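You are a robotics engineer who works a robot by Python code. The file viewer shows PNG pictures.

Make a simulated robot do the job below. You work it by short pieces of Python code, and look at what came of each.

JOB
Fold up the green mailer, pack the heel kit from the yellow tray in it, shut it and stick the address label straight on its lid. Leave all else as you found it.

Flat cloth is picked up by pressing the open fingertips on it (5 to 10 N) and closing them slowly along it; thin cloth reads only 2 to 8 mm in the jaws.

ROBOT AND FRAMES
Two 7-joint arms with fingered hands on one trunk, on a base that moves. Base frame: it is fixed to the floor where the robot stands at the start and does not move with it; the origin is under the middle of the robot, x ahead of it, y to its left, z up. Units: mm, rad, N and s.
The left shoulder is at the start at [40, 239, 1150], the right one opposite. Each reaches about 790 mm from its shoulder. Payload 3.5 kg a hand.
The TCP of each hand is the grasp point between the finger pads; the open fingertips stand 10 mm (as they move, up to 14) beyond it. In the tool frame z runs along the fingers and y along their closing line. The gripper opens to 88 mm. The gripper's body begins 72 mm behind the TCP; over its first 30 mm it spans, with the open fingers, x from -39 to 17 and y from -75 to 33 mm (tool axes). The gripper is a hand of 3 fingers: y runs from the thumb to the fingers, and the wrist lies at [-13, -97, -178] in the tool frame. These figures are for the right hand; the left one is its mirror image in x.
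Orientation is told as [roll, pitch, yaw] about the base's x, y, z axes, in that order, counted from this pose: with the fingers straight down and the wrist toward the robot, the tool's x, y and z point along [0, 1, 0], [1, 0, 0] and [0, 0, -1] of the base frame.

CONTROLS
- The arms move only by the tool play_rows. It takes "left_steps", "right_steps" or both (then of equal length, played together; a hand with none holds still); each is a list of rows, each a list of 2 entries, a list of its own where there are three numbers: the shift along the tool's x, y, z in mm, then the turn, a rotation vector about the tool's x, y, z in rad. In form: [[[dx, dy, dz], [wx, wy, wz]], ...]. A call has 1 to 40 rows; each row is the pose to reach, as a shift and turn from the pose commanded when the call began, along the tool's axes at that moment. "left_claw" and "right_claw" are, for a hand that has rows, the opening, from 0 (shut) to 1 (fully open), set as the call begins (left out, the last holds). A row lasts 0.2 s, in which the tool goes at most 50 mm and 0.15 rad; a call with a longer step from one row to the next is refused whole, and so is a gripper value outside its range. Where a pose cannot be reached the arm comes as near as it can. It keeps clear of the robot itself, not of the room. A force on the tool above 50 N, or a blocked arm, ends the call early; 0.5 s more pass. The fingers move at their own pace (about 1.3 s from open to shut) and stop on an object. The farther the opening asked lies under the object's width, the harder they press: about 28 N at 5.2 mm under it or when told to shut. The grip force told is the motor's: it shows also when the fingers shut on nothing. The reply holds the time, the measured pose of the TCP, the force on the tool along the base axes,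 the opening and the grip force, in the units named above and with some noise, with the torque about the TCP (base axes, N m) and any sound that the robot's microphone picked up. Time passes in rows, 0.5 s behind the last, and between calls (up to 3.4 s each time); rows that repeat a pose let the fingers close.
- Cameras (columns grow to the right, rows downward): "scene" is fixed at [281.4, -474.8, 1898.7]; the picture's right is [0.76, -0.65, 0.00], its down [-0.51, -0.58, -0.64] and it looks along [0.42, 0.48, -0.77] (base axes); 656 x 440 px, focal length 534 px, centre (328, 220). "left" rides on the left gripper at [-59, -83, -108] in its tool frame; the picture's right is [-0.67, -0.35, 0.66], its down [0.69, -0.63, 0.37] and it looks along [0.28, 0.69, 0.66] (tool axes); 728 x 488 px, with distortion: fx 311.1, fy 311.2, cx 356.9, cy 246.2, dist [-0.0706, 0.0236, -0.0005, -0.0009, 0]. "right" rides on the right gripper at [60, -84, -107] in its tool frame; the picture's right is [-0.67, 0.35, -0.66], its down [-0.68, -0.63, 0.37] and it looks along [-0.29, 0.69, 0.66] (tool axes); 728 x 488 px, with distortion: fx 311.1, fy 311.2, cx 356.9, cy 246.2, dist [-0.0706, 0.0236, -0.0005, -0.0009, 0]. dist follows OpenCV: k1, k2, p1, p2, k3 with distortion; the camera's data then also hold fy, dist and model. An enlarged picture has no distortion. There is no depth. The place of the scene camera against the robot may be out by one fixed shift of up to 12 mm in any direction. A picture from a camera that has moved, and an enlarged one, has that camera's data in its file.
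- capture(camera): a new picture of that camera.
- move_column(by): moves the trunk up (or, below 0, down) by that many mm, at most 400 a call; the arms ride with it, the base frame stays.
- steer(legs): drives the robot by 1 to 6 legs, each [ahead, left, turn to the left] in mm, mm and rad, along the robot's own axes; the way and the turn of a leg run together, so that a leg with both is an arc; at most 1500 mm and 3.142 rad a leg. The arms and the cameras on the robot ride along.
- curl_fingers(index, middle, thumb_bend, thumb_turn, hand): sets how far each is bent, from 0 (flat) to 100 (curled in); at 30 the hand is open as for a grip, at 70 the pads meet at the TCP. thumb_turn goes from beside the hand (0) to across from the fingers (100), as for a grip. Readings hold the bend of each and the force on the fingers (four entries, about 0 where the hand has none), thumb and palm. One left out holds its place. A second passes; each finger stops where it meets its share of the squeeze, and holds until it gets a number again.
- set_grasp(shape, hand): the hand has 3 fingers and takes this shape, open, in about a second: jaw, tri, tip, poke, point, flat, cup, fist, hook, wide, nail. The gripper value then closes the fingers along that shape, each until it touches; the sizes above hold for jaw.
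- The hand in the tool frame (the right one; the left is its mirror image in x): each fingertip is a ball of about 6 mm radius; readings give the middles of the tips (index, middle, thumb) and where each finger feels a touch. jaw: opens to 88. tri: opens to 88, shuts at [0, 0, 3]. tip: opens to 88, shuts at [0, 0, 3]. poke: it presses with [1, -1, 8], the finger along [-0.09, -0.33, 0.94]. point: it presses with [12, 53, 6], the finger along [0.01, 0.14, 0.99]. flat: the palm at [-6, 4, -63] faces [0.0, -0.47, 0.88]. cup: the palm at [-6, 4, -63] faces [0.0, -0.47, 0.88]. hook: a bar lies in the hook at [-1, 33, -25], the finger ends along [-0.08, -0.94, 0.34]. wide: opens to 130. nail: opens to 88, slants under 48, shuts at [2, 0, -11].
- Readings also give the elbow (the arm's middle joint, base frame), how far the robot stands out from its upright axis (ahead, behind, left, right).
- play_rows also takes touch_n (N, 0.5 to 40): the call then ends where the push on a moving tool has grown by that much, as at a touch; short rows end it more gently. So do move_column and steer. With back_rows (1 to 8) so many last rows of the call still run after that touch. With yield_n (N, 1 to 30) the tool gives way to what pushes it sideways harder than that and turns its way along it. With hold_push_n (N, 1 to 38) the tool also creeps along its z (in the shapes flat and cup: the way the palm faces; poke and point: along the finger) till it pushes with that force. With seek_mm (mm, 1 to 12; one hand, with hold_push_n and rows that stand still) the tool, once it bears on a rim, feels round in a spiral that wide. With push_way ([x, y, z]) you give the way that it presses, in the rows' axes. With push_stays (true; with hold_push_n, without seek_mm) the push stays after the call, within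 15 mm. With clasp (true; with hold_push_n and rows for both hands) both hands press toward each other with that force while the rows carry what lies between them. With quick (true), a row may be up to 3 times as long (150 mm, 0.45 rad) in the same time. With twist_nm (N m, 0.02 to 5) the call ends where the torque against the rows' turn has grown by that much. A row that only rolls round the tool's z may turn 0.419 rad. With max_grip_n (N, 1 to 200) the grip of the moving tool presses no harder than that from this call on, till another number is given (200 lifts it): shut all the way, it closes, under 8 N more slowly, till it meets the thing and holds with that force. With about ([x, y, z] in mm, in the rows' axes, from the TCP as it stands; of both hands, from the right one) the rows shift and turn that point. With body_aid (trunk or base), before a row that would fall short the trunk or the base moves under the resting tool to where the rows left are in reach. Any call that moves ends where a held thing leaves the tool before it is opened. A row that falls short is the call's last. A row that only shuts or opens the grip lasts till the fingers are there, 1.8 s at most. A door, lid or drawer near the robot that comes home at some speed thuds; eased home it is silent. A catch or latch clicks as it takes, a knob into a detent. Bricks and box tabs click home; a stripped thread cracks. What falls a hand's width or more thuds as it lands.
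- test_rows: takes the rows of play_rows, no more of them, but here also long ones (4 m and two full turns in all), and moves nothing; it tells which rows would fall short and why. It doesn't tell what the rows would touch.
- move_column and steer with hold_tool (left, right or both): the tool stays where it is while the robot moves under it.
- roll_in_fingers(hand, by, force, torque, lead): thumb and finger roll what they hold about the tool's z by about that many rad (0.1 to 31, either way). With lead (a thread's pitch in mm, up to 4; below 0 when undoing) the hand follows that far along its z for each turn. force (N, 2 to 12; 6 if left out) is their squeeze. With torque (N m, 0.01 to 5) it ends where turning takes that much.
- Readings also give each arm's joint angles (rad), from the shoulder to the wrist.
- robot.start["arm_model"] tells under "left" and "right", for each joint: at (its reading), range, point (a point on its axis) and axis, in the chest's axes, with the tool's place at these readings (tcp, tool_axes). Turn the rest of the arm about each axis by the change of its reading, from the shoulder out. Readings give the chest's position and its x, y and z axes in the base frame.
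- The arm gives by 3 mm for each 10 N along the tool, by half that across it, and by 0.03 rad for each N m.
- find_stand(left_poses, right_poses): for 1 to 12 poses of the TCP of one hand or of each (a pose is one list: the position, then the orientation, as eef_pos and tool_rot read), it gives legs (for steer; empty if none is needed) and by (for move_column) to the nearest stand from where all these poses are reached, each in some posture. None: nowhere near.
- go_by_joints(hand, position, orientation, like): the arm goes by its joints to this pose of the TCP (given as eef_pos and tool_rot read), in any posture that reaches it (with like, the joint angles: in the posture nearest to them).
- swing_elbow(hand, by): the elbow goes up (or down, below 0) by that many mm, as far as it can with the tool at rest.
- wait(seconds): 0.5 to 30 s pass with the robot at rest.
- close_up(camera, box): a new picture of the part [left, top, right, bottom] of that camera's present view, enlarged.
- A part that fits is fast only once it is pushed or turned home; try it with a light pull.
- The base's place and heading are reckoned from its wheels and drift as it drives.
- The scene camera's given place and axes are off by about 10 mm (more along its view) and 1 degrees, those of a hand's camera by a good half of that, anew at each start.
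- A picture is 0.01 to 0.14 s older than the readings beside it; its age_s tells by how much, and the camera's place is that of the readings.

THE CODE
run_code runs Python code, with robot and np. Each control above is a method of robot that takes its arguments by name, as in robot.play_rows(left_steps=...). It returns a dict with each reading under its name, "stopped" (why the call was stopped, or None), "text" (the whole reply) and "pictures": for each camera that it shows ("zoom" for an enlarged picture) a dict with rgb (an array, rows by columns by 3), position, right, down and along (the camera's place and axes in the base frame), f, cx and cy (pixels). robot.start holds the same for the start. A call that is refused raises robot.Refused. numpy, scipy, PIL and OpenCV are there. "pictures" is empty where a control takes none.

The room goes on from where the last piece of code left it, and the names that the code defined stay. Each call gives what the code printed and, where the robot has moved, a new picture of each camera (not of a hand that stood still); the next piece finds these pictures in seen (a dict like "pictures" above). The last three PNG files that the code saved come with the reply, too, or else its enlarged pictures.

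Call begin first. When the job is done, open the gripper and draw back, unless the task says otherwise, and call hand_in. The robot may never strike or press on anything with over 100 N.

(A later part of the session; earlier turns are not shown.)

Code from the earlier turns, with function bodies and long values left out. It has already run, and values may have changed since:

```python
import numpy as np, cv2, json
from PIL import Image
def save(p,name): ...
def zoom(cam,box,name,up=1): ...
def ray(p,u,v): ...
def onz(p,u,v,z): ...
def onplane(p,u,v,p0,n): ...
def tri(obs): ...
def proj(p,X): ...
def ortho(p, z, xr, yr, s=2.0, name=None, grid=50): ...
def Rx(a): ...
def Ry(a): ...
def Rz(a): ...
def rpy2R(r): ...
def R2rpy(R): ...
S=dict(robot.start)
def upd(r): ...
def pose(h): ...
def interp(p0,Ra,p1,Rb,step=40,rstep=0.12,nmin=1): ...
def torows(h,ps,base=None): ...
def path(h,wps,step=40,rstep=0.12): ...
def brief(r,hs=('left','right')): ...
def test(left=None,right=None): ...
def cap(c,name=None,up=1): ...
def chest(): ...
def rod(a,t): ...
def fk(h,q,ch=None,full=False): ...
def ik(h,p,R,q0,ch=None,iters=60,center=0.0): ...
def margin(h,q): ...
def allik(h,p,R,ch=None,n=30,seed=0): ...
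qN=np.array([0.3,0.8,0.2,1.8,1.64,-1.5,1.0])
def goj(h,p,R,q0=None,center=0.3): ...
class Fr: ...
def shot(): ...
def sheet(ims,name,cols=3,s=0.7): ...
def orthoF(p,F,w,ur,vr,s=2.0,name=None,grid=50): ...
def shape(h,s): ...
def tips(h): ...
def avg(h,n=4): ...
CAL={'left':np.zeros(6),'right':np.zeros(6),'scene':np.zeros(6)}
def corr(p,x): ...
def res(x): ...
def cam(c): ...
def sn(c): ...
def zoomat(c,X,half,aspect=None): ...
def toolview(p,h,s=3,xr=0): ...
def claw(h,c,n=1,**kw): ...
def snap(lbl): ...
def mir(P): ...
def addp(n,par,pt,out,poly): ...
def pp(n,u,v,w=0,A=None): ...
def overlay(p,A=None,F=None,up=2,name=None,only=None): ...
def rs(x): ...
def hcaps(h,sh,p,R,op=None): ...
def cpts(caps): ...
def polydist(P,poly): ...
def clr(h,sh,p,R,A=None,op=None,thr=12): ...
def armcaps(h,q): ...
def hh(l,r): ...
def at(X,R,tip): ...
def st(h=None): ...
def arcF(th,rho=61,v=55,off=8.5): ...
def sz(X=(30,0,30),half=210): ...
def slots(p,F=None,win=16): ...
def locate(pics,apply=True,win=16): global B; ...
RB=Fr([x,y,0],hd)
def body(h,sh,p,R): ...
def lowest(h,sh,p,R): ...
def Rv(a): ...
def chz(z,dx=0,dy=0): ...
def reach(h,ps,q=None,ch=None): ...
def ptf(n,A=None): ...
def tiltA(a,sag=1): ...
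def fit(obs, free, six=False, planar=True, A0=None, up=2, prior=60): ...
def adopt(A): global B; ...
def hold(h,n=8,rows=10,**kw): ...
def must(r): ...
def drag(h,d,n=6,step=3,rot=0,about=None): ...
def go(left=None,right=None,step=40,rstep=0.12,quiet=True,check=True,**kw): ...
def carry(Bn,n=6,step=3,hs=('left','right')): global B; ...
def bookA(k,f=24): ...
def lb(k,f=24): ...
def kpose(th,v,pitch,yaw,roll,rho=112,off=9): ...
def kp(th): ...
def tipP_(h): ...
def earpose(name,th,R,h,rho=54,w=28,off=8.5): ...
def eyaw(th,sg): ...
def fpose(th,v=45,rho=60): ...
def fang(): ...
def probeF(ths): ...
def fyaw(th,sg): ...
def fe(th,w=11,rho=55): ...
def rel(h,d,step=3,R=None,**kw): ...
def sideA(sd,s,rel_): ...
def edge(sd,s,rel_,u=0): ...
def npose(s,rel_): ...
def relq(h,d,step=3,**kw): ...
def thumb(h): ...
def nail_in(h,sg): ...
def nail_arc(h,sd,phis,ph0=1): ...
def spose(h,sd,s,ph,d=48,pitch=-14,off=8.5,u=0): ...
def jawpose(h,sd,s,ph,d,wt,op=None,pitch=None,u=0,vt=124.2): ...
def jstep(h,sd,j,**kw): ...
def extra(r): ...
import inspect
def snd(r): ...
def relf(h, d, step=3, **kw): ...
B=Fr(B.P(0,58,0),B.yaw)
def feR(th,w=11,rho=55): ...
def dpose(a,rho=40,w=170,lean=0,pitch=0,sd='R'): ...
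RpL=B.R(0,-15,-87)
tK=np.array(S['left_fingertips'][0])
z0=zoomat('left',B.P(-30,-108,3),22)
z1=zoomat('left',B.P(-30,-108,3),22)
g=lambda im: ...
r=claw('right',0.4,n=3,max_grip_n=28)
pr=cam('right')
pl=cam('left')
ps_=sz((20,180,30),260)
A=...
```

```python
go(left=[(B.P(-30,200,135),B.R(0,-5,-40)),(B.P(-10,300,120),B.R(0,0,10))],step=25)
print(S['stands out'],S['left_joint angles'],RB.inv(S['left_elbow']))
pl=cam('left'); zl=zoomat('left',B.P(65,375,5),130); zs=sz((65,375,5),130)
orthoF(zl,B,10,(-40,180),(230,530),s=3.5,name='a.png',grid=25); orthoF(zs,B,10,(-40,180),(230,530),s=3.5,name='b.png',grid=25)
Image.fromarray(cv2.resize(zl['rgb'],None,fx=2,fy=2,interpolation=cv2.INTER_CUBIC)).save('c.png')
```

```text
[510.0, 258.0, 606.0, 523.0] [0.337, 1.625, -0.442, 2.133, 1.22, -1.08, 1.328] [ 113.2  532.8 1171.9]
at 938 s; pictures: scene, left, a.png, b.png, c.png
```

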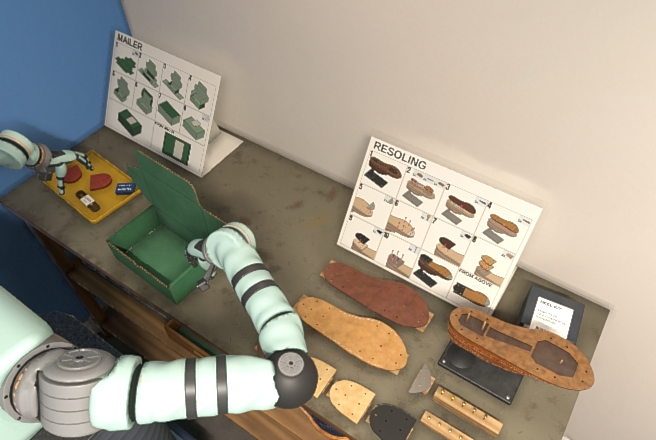

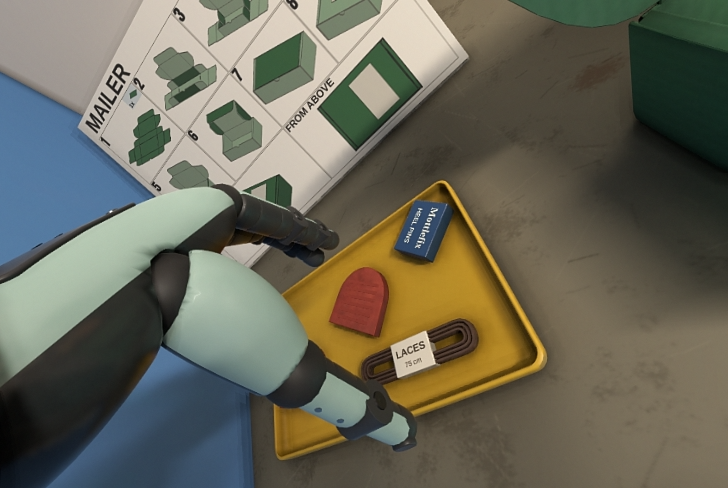

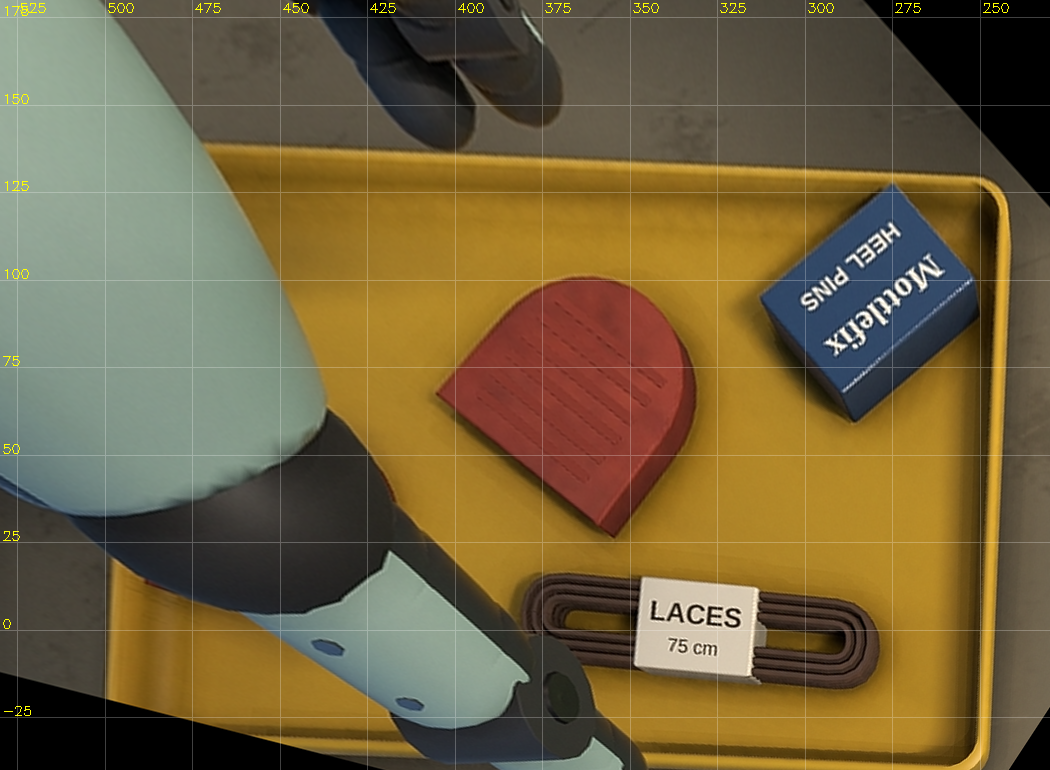

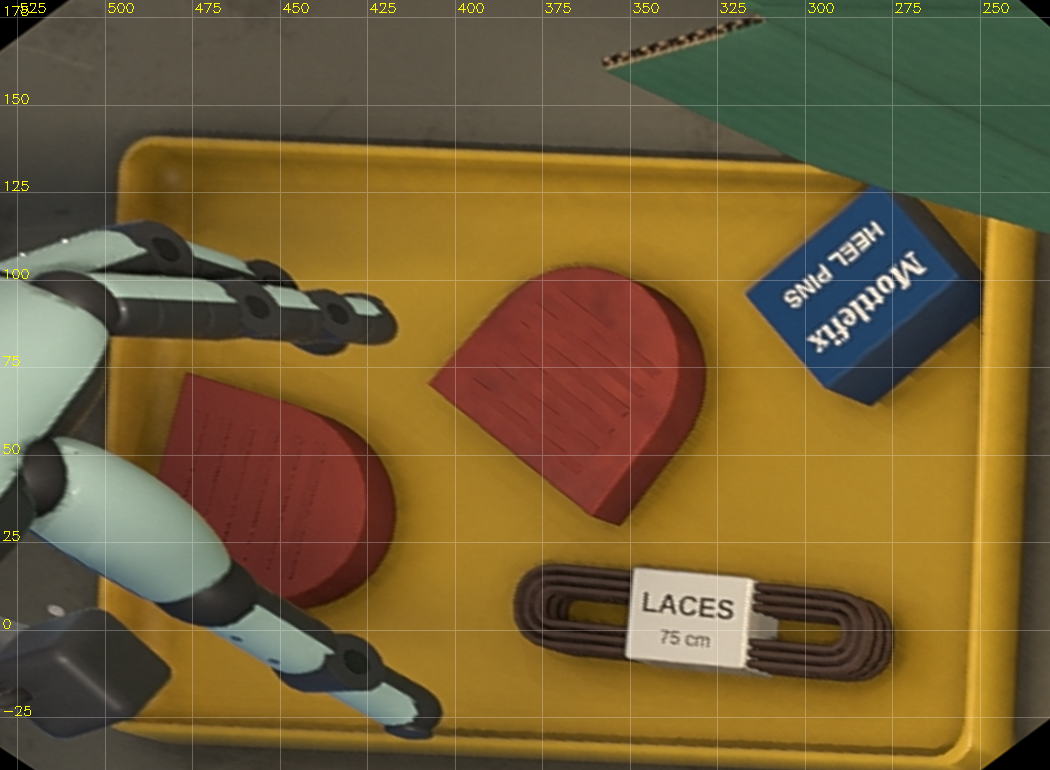

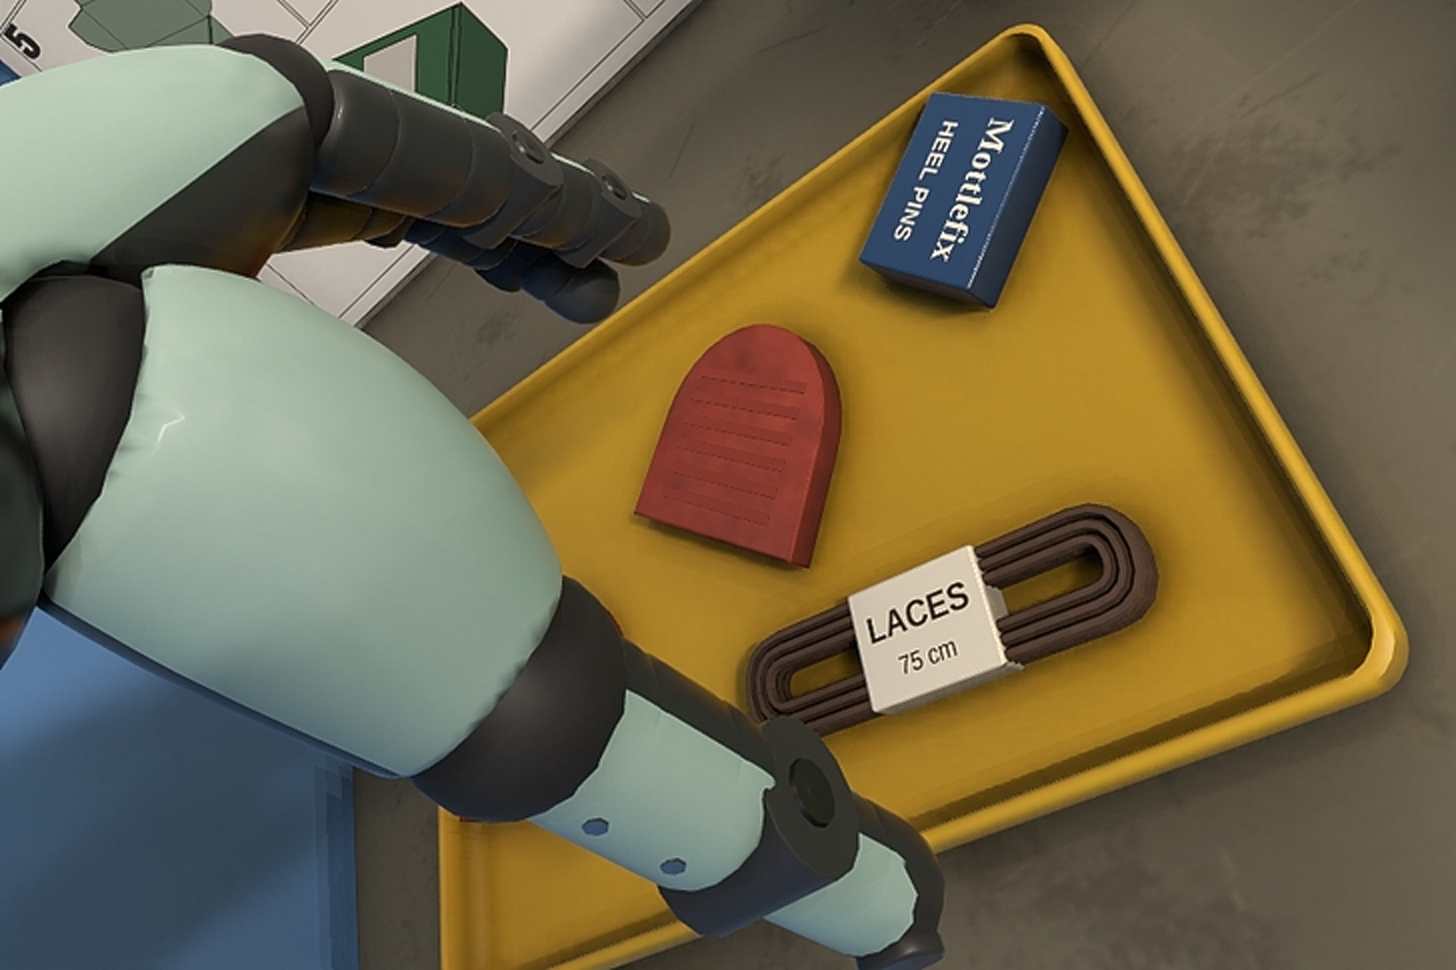

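```python
def oxy(x,y,w=10,ur=(-40,180),vr=(230,530),s=3.5): return B.P(ur[1]-y/s,vr[1]-x/s,w)
def tri2(a,b):
    X,res=tri([(zl,*proj(zl,oxy(*a))[0]),(zs,*proj(zs,oxy(*b))[0])]); return B.inv(X).round(1),res
for n,a,b in [('pins L',(760,297),(745,294)),('pins bottomcorner top',(841,392),(826,388)),('pins bottomcorner low',(854,422),(871,405)),('pins R',(974,280),(960,272)),('heel1 L',(436,394),(428,383)),('heel1 B top',(601,526),(592,516)),('heel1 B low',(614,538),(619,526)),('lace TL',(641,577),(634,569)),('lace BL',(634,665),(626,657)),('lace TR',(758,588),(752,579)),('lace BR',(751,676),(745,669))]:
    print(n,tri2(a,b))
zc=robot.close_up(camera='left',box=[280,20,460,160])['pictures']['zoom']; zc=corr(zc,CAL['left'])
Image.fromarray(cv2.resize(zc['rgb'],None,fx=2,fy=2,interpolation=cv2.INTER_CUBIC)).save('a.png')
zc2=robot.close_up(camera='left',box=[90,0,420,230])['pictures']['zoom']
Image.fromarray(cv2.resize(zc2['rgb'],None,fx=2,fy=2,interpolation=cv2.INTER_CUBIC)).save('b.png')
```

```text
pins L (array([ 93.4, 312. ,  13.7]), [1.1, 1.1])
pins bottomcorner top (array([ 66.5, 289. ,  14. ]), [1.1, 1.1])
pins bottomcorner low (array([ 66.7, 289.1,   1. ]), [1.2, 1.2])
pins R (array([ 99.8, 252. ,  12.3]), [1.5, 1.5])
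heel1 L (array([ 71. , 409.7,   6.7]), [1.3, 1.3])
heel1 B top (array([ 30.7, 358.5,  11. ]), [1.4, 1.4])
heel1 B low (array([ 31. , 359.5,   3.1]), [1.2, 1.2])
lace TL (array([ 15.7, 346.4,  11.6]), [1.1, 1.1])
lace BL (array([-10.1, 346.8,  13.8]), [1.1, 1.1])
lace TR (array([ 12.9, 313.3,  11.1]), [1.2, 1.2])
lace BR (array([-12.9, 314.5,  12.3]), [0.9, 0.9])
at 941 s; pictures: a.png, b.png
```

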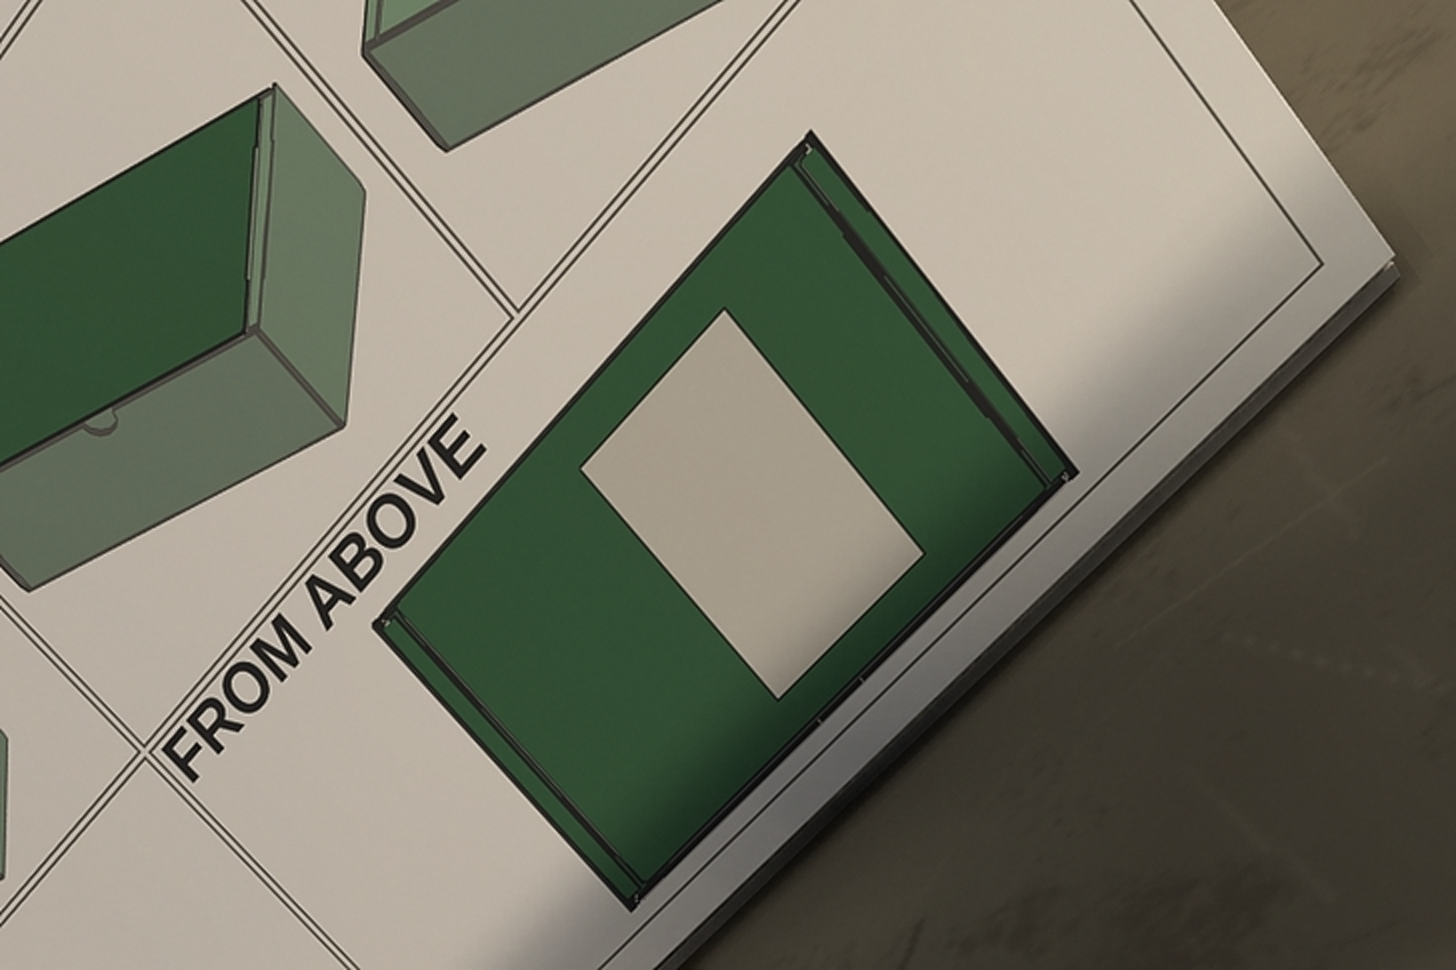

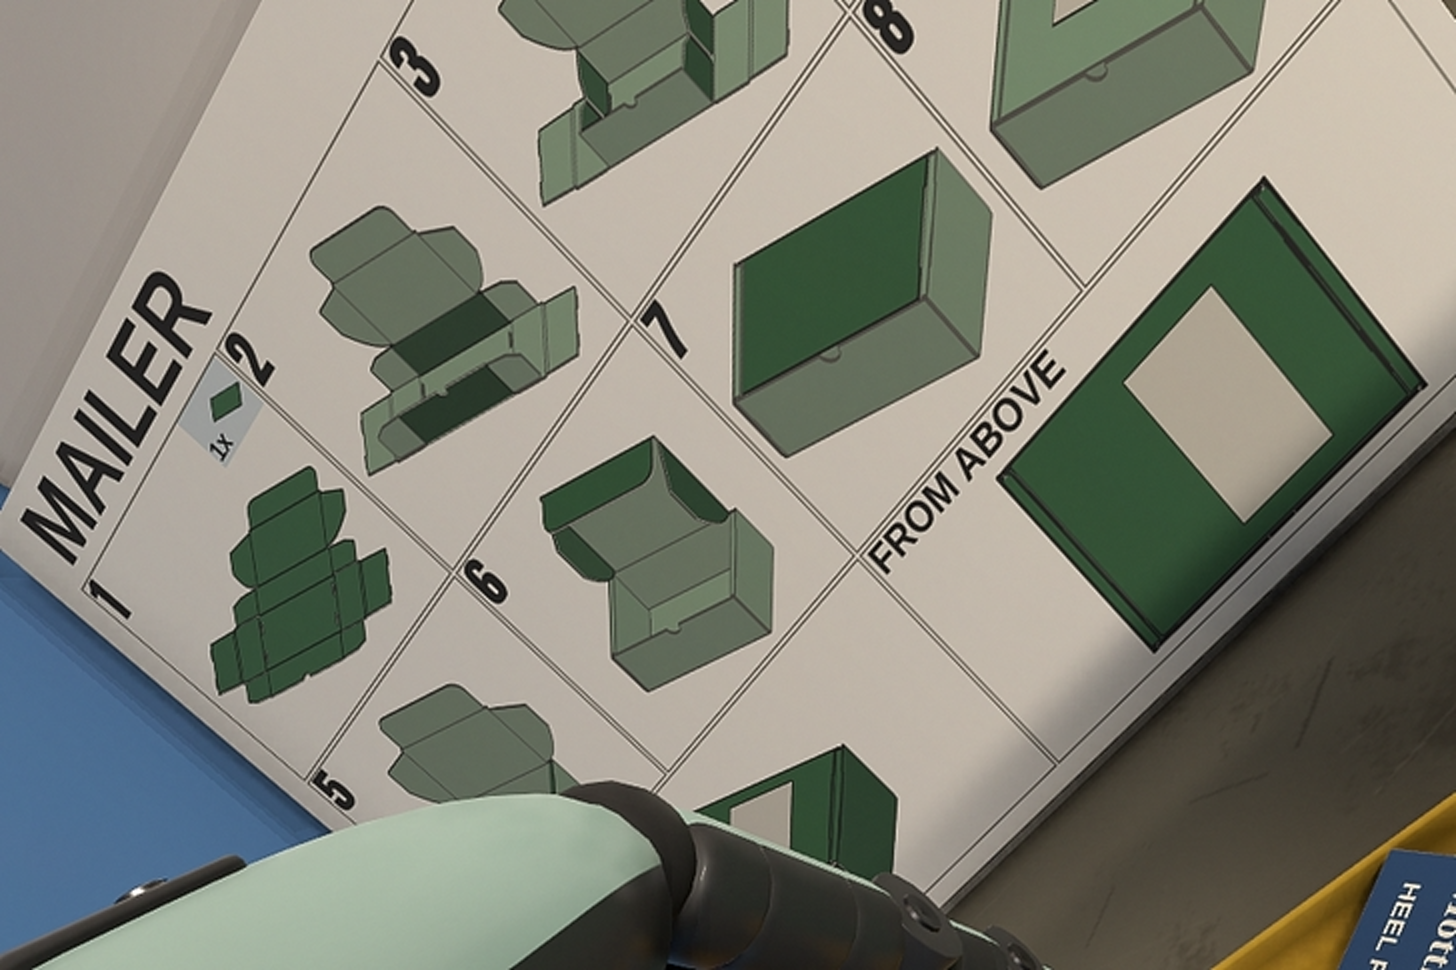

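```python
H=cv2.getPerspectiveTransform(np.float32([(373,624),(810,131),(1078,471),(632,910)]),np.float32([(75.5,116.75),(75.5,-116.75),(-75.5,-116.75),(-75.5,116.75)]))
print(cv2.perspectiveTransform(np.float32([[(580,468),(724,308),(925,553),(778,700)]]),H).round(1))
# items: centre (u,v), top w, closing direction yaw (deg in B), width
print('pins long dir',np.degrees(np.arctan2(252-289,99.8-66.5)),'short',np.degrees(np.arctan2(312-289,93.4-66.5)),np.hypot(312-289,93.4-66.5),np.hypot(252-289,99.8-66.5))
print('heel1 back edge',np.degrees(np.arctan2(409-358.5,69-30.7)),np.hypot(409-358.5,69-30.7))
for n,(u,v,w),yaws in [('lace',(1.5,330,7),(-5,)),('pins',(96,282,8),(41,-49)),('heel1',(70,367,7),(52,-38,-128)),('heel2',(37,452,7),(-13,77,-103))]:
    for y in yaws:
        p=B.P(u,v,w); R=B.R(0,0,y); q,ep,er=ik('left',p,R,np.array(S['left_joint angles']))
        P_,r_,n_=cpts(hcaps('left','jaw',p,R,0.9)); Y=RB.inv(P_)[:,1]+r_
        print(n,y,round(ep,1),round(er,3),q.round(2),'maxY',n_[Y.argmax()],Y.max().round(),clr('left','jaw',p,R,op=.9,thr=40))
print('wall',[RB.inv(onz(pl,*px,802)) for px in [(250,420),(253,480)]])
```

```text
[[[ 56.8  18. ]
  [ 56.9 -57.6]
  [-57.1 -57.7]
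  [-57.1  18.2]]]
pins long dir -48.01278750418334 short 40.53105774544853 35.39223078586599 49.77840897417273
heel1 back edge 52.82274391032158 63.38091195304782
lace -5 0.0 0.0 [ 0.3  1.4 -0.6  1.8  1.1 -0.7  0.7] maxY wrist 487.0 {}
pins 41 0.0 0.0 [ 0.7  1.  -0.7  1.6  0.9 -1.6  1.8] maxY m1 412.0 {'dL': ('cam', -5.1)}
pins -49 0.0 0.0 [ 0.7  1.1 -0.7  1.2  2.1 -1.1 -0.7] maxY wrist 493.0 {}
heel1 52 0.0 0.0 [ 0.6  1.1 -0.6  1.6  1.  -1.6  1.9] maxY m1 503.0 {}
heel1 -38 0.0 0.0 [ 0.6  1.2 -0.6  1.1  2.1 -1.1 -0.7] maxY wrist 568.0 {}
heel1 -128 55.2 0.155 [ 1.2  0.7  0.3  0.1  1.1 -2.2 -2. ] maxY cam 582.0 {}
heel2 -13 0.0 0.0 [ 0.5  1.3 -0.6  1.2  2.  -0.8 -0.4] maxY wrist 620.0 {}
heel2 77 0.0 0.0 [ 0.6  1.1 -0.6  1.4  1.1 -1.7  2.2] maxY m1 596.0 {}
heel2 -103 64.0 0.152 [ 1.   0.9  0.6  0.1  1.1 -2.2 -1.8] maxY wrist 672.0 {}
wall [array([491.5, 645.8, 802. ]), array([433.1, 644.7, 802. ])]
at 941 s; pictures: none, as the robot has not moved
```

```python
PL={'heel1':((22,-44,8),-80,0.84),'heel2':((22,38,8),-80,0.84),'pins':((-32,-3,8),-85,0.52),'lace':((10,-3,18),-5,0.42)}
for n,(X,y,op) in PL.items():
    p=B.P(*X); R=B.R(0,0,y); q,ep,er=ik('left',p,R,qN); print(n,clr('left','jaw',p,R,op=op,thr=14),body('left','jaw',p,R),hh(hcaps('left','jaw',p,R,op),hcaps('right','jaw',*pose('right'),0.4)),round(ep,1),q.round(2))
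for y,ro in((33,-5),(38,-8),(41,-8)):
    p=B.P(90,289.5,8); R=B.R(ro,0,y); print(y,ro,clr('left','jaw',p,R,op=.5,thr=40))
go(left=[(B.P(71.5,367.7,70),B.R(0,0,52))],step=20,left_claw=0.92)
print(S['stands out'],S['left_joint angles']); st('left')
zl=zoomat('left',B.P(60,390,5),110); orthoF(zl,B,10,(-40,180),(230,530),s=3.5,name='a.png',grid=25)
```

```text
heel1 {'base': ('m2', -1.0), 'lid': ('wrist', 11.0), 'IR': ('i1', 11.4)} ('cam', 210) ('palm', 'm2', 109.2) 0.0 [ 0.7  0.3 -0.5  1.6  1.5 -1.7 -0.2]
heel2 {'base': ('m2', -1.0), 'lid': ('wrist', 11.8), 'dL': ('wrist', 11.0)} ('cam', 228) ('palm', 'm1', 177.3) 0.0 [ 0.6  0.5 -0.3  1.6  1.7 -1.8 -0.3]
pins {'base': ('m2', -1.0)} ('cam', 173) ('palm', 'i2', 140.4) 0.0 [ 0.5  0.5 -0.4  1.8  1.6 -1.8 -0.2]
lace {'base': ('m2', 9.0)} ('wrist', 154) ('cam', 'i1', 102.6) 0.0 [ 0.5  0.4 -0.6  2.   0.7 -1.9  1.3]
33 -5 {'dL': ('cam', 26.2)}
38 -8 {'dL': ('cam', 23.5)}
41 -8 {'dL': ('cam', 18.5)}
[574.0, 258.0, 571.0, 523.0] [0.656, 1.215, -0.607, 1.669, 1.147, -1.665, 1.93]
left B: [ 71.9 368.7  70. ] rpy [-0.1 -0.1 52. ] tips [[105.2, 403.0, 66.8], [93.1, 410.7, 67.3], [42.9, 331.8, 68.1]] F [-0.6 -0.2  0.2] ff [0.0, 0.0, 0.0, 0.1, 0.0, 0.0]
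at 946 s; pictures: scene, left, a.png
```

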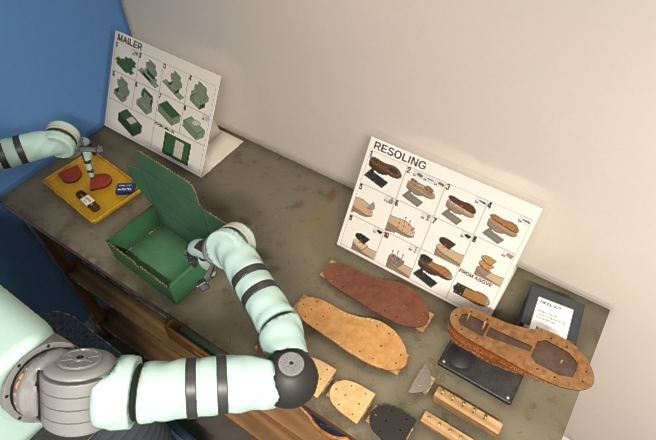

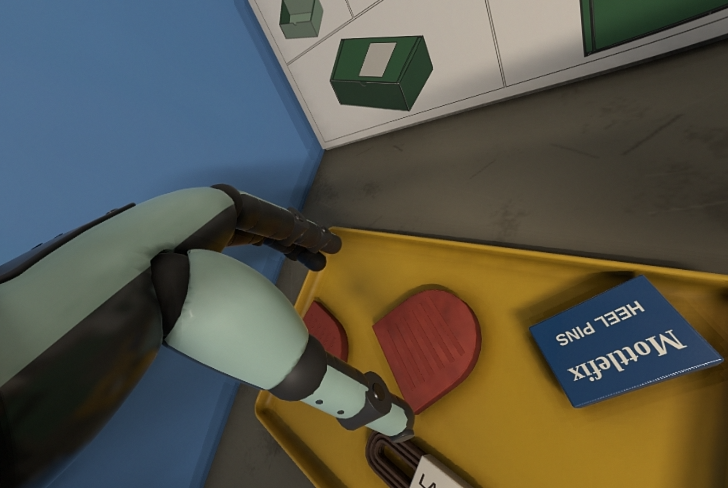

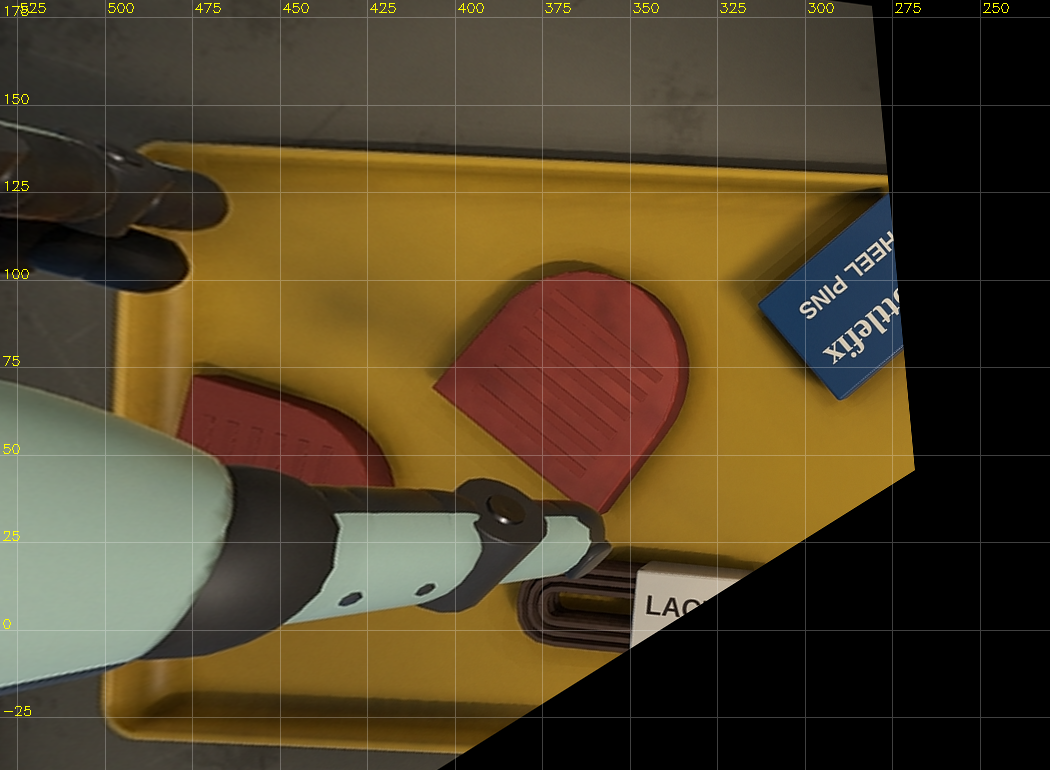

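```python
def down(h,maxd=14,thr=1.0,step=1.2):
    for i in range(int(maxd/step)+1):
        r=relq(h,[0,0,-step],step); ff=S[h+'_finger forces']
        if max(ff)>thr: break
    print('down',B.inv(tips(h))[:,2],S[h+'_finger forces'])
def pick(X,R,op,grip=12,h='left',wstart=15):
    go(**{h:[(B.P(X[0],X[1],45),R)]},step=20,**{h+'_claw':op})
    go(**{h:[(B.P(X[0],X[1],wstart),R)]},step=6,touch_n=3)
    down(h); relq(h,[0,0,2],2)
    r=claw(h,0,n=8,max_grip_n=grip); print('open',S[h+'_opening'],S[h+'_finger forces']); st(h)
    r=relq(h,[0,0,30],6); print('lifted',S[h+'_opening'],S[h+'_finger forces'],S[h+'_force'])
pick((70.7,367.3),B.R(0,0,52),0.9,grip=14)
```

```text
down [6.6 7.5 7.7] [0.0, 1.6, 0.0, 0.1, 0.0, 0.1]
open 51.5 [9.1, 5.0, 0.0, 0.0, 14.2, 0.0]
left B: [ 71.9 367.4  10.8] rpy [ 0.3 -0.2 52.1] tips [[95.6, 390.2, 7.5], [84.9, 400.3, 7.8], [52.0, 342.0, 7.4]] F [-0.4  0.3  0.2] ff [9.1, 5.0, 0.0, 0.0, 14.2, 0.0]
lifted 51.5 [9.1, 5.1, 0.0, 0.0, 14.2, 0.1] [1.2, -0.9, -0.4]
at 955 s; pictures: scene, left
```

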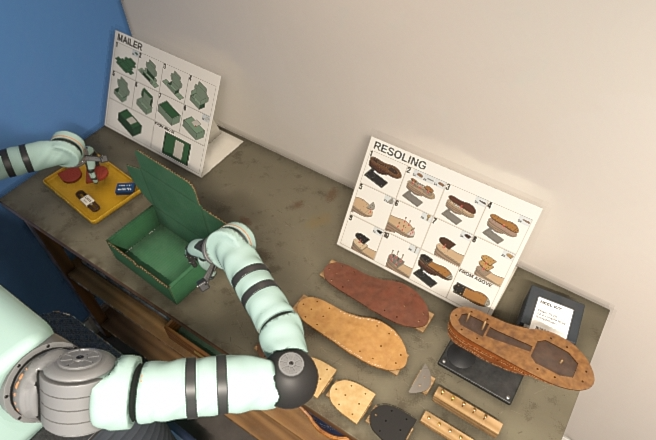

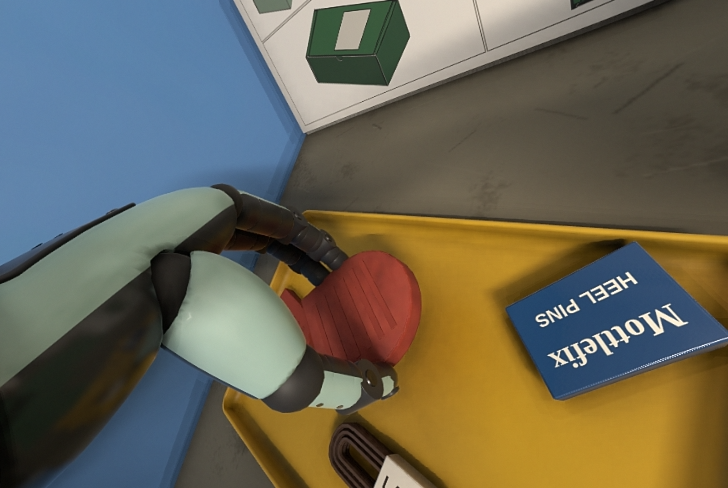

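```python
def place(n,op_open,wgrasp=10.8,wfloor=0,h='left'):
    X,y,op=PL[n]; R=B.R(0,0,y); p,R0=pose(h); u,v,w=B.inv(p); y0=B.rpy(R0)[2]
    wps=[(B.P(u,v,95),R0),(B.P(5,290,118),B.R(0,0,np.clip(y0,-25,10))),(B.P(-15,170,118),B.R(0,0,max(y,-60))),(B.P(min(X[0],5),X[1],112),R),(B.P(X[0],X[1],90),R)]
    # clearance along the way
    ps=path(h,wps,25,0.12); bad=[(i,c) for i,(pp_,RR) in enumerate(ps) for c in [clr(h,'jaw',pp_,RR,op=op,thr=6)] if c]
    if bad: print(bad); raise RuntimeError('close')
    go(**{h:wps},step=30,rstep=0.12); print(S[h+'_opening'],S[h+'_finger forces'])
    go(**{h:[(B.P(X[0],X[1],wgrasp+wfloor+7),R)]},step=8,touch_n=4)
    f0=np.mean([upd(robot.wait(seconds=0.5))[h+'_force'][2]])
    for i in range(12):
        r=relq(h,[0,0,-1.2],1.2); fz=S[h+'_force'][2]-f0
        if fz>2.0: break
    print('set down',B.inv(pose(h)[0]),round(fz,1))
    r=claw(h,op_open,n=4); print(snd(r)); relf(h,[0,0,10],4); relf(h,[0,0,90],15)
place('heel1',0.78)
overlay(cam('right'),name='a.png',only=['base'])
```

```text
51.5 [8.5, 4.4, 0.0, 0.0, 12.9, 0.0]
set down [ 22.5 -44.9   8.8] 4.1
at 976 s; pictures: scene, left, a.png
```

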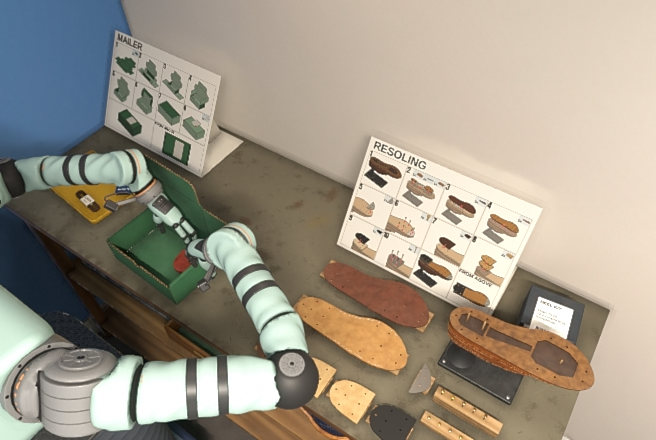

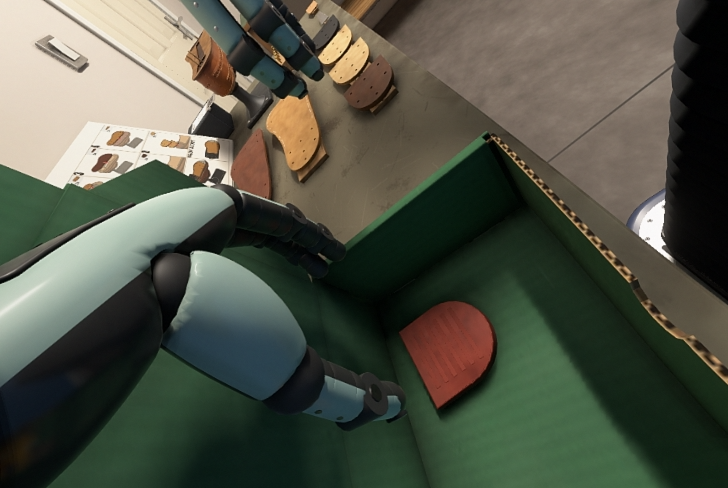

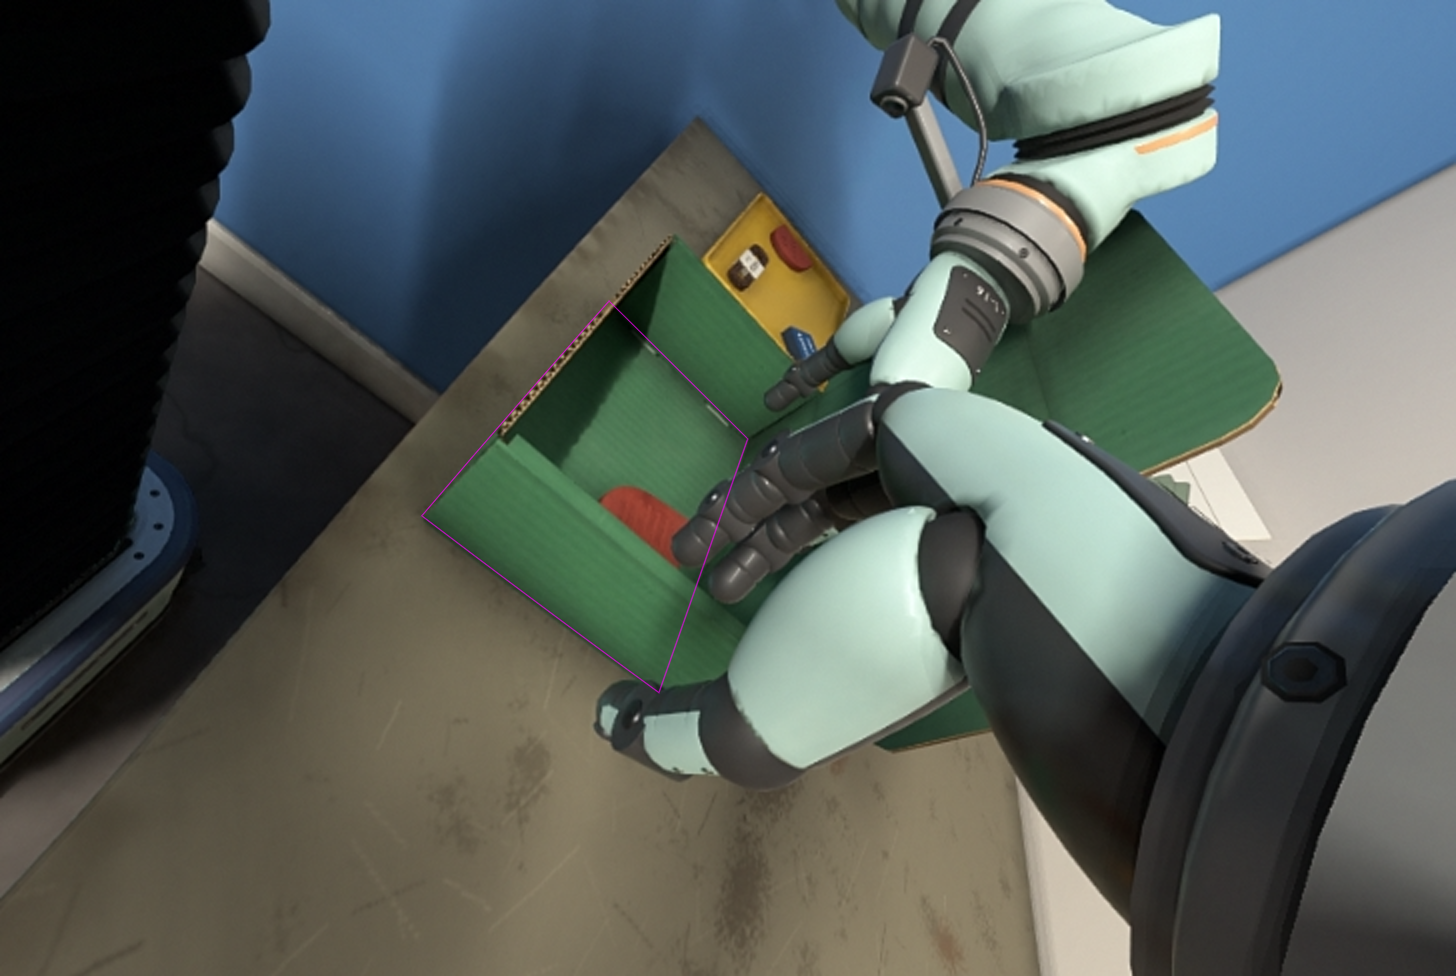

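```python
def back(X,R,op,h='left'):
    y=B.rpy(R)[2]; p,R0=pose(h); u,v,w=B.inv(p); y0=B.rpy(R0)[2]
    go(**{h:[(B.P(min(u,5),v,115),R0),(B.P(-15,170,118),B.R(0,0,max(y0,-60))),(B.P(5,290,110),B.R(0,0,np.clip(y,-25,10))),(B.P(X[0],X[1],70),R)]},step=35,rstep=0.13,**{h+'_claw':op})
    print(S['stands out'],S[h+'_joint angles'])
R2=B.R(6,0,-11.5)
back((38,457.5),R2,0.88)
zl=zoomat('left',B.P(40,440,5),90); orthoF(zl,B,10,(-40,180),(230,530),s=3.5,name='a.png',grid=25)
```

```text
[564.0, 258.0, 615.0, 523.0] [0.377, 1.447, -0.45, 1.395, 1.822, -0.812, -0.145]
at 981 s; pictures: scene, left, a.png
```

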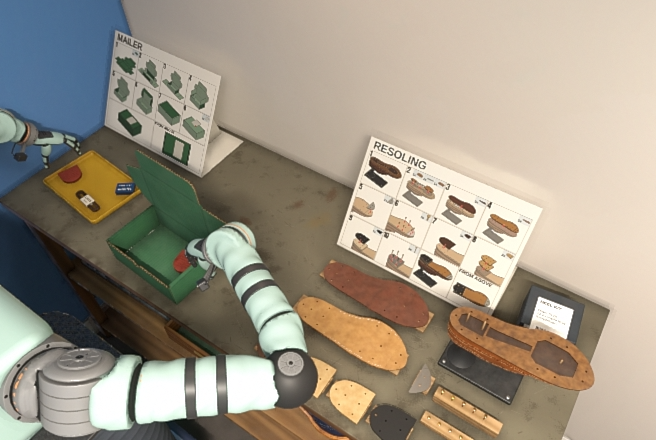

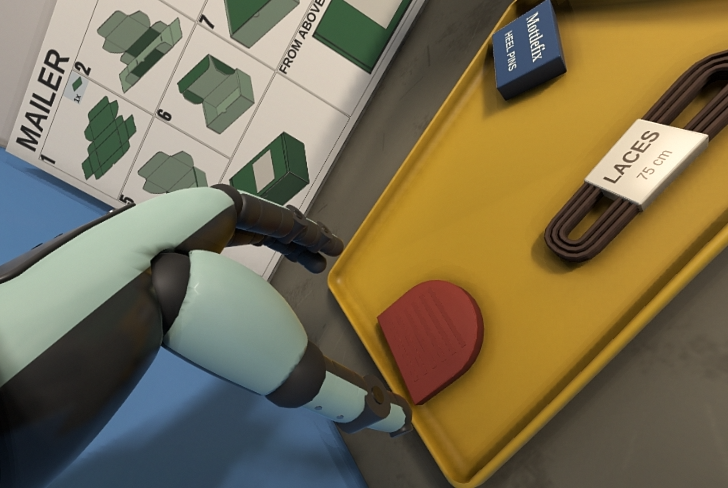

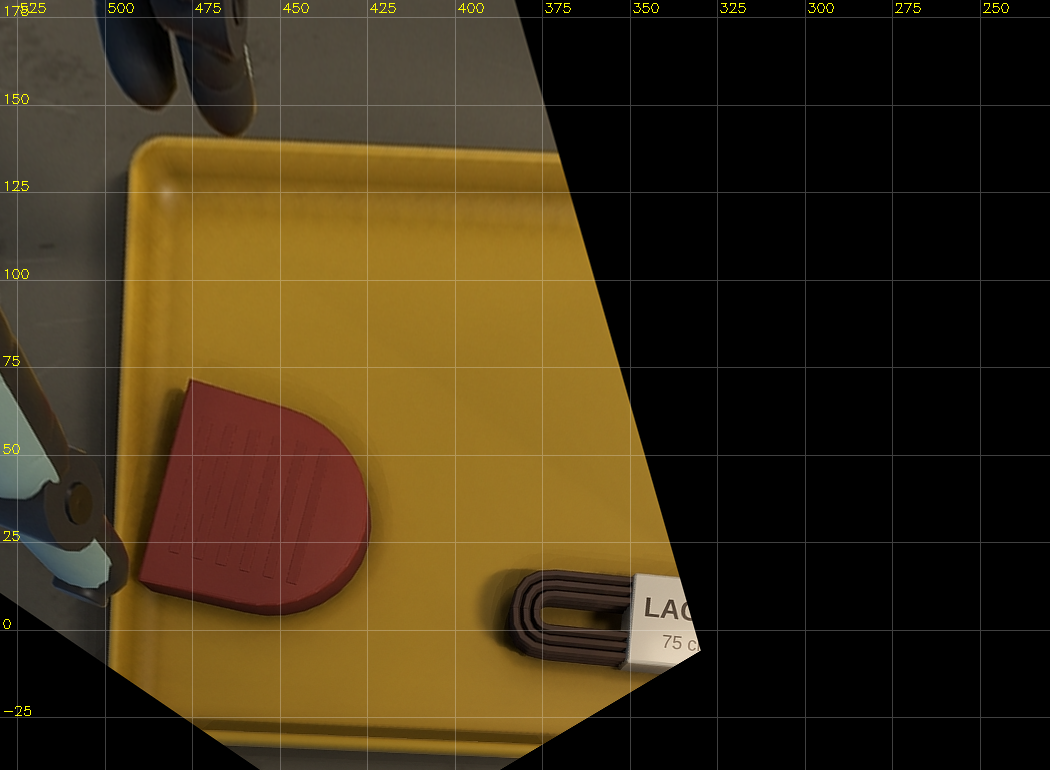

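```python
R2=B.R(6,0,-14)
pick((36.6,457.8),R2,0.88,grip=14,wstart=16); print(S['stands out'])
```

```text
down [3.3 5.  5.8] [0.5, 1.2, 0.0, 0.0, 0.1, 0.0]
open 52.7 [9.5, 5.4, 0.0, 0.0, 13.1, 0.1]
left B: [ 37.2 458.5   9.9] rpy [  6.4  -0.1 -13.8] tips [[67.6, 446.1, 7.2], [71.5, 459.4, 7.7], [4.7, 466.9, 6.2]] F [ 0.5 -0.   1.6] ff [9.5, 5.4, 0.0, 0.0, 13.1, 0.1]
lifted 52.5 [8.3, 5.3, 0.1, 0.0, 13.7, 0.0] [-0.8, 0.3, -0.4]
[559.0, 258.0, 616.0, 523.0]
at 993 s; pictures: scene, left
```

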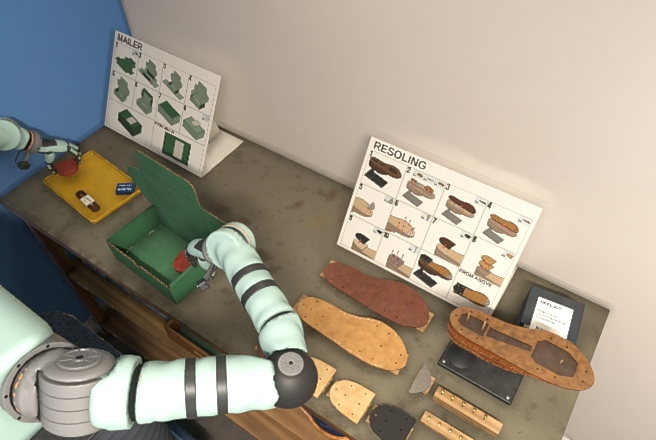

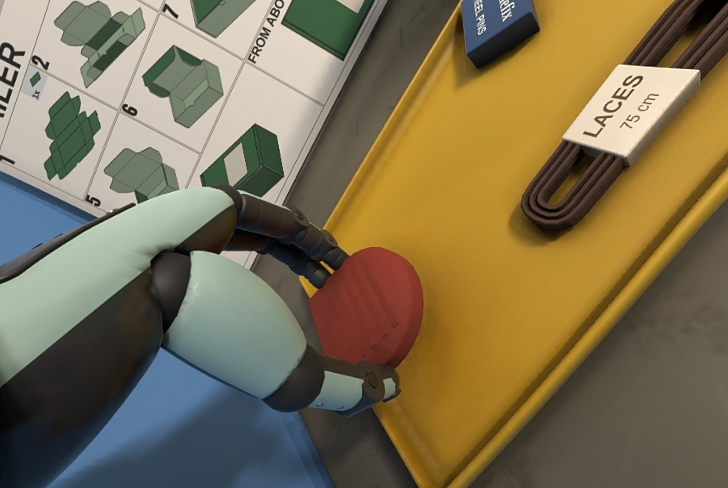

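```python
def place(n,op_open,wgrasp=10.8,wfloor=0,h='left',roll=0):
    X,y,op=PL[n]; R=B.R(roll,0,y); p,R0=pose(h); u,v,w=B.inv(p); y0=B.rpy(R0)[2]
    wps=[(B.P(u,v,90),R0),(B.P(5,290,118),B.R(roll,0,np.clip(y0,-25,10))),(B.P(-15,170,118),B.R(roll,0,max(y,-60))),(B.P(min(X[0],5),X[1],112),R),(B.P(X[0],X[1],90),R)]
    ps=path(h,wps,25,0.12); bad=[(i,c) for i,(pp_,RR) in enumerate(ps) for c in [clr(h,'jaw',pp_,RR,op=op,thr=6)] if c]
    if bad: print(bad); raise RuntimeError('close')
    go(**{h:wps},step=30,rstep=0.12); print(S[h+'_opening'],S[h+'_finger forces'])
    go(**{h:[(B.P(X[0],X[1],wgrasp+wfloor+6),R)]},step=8,touch_n=4)
    f0=upd(robot.wait(seconds=0.5))[h+'_force'][2]
    for i in range(12):
        r=relq(h,[0,0,-1.2],1.2); fz=S[h+'_force'][2]-f0
        if fz>2.0: break
    print('set down',B.inv(pose(h)[0]),round(fz,1))
    r=claw(h,op_open,n=4); print(snd(r)); relf(h,[0,0,10],4); relf(h,[0,0,90],15)
place('heel2',0.76,wgrasp=9,roll=6)
orthoF(cam('left'),B,8,(-90,90),(-130,130),s=3.5,name='b.png',grid=25)
R3=B.R(-5,0,38)
back((90,289.5),R3,0.56)
zl=zoomat('left',B.P(90,290,5),70); orthoF(zl,B,14,(-40,180),(230,530),s=3.5,name='a.png',grid=25); st('left')
```

```text
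50.8 [8.9, 5.2, 0.1, 0.1, 14.1, 0.1]
set down [22.2 37.4  9.5] 3.8

[587.0, 258.0, 565.0, 523.0] [0.688, 1.175, -0.665, 1.778, 1.093, -1.531, 1.836]
left B: [ 87.  291.   69.1] rpy [-5.   0.2 38.2] tips [[114.0, 305.1, 66.7], [105.4, 316.3, 64.4], [62.4, 271.5, 66.5]] F [0.6 0.1 0. ] ff [0.0, 0.1, 0.0, 0.0, 0.0, 0.0]
at 1014 s; pictures: scene, left, b.png, a.png
```

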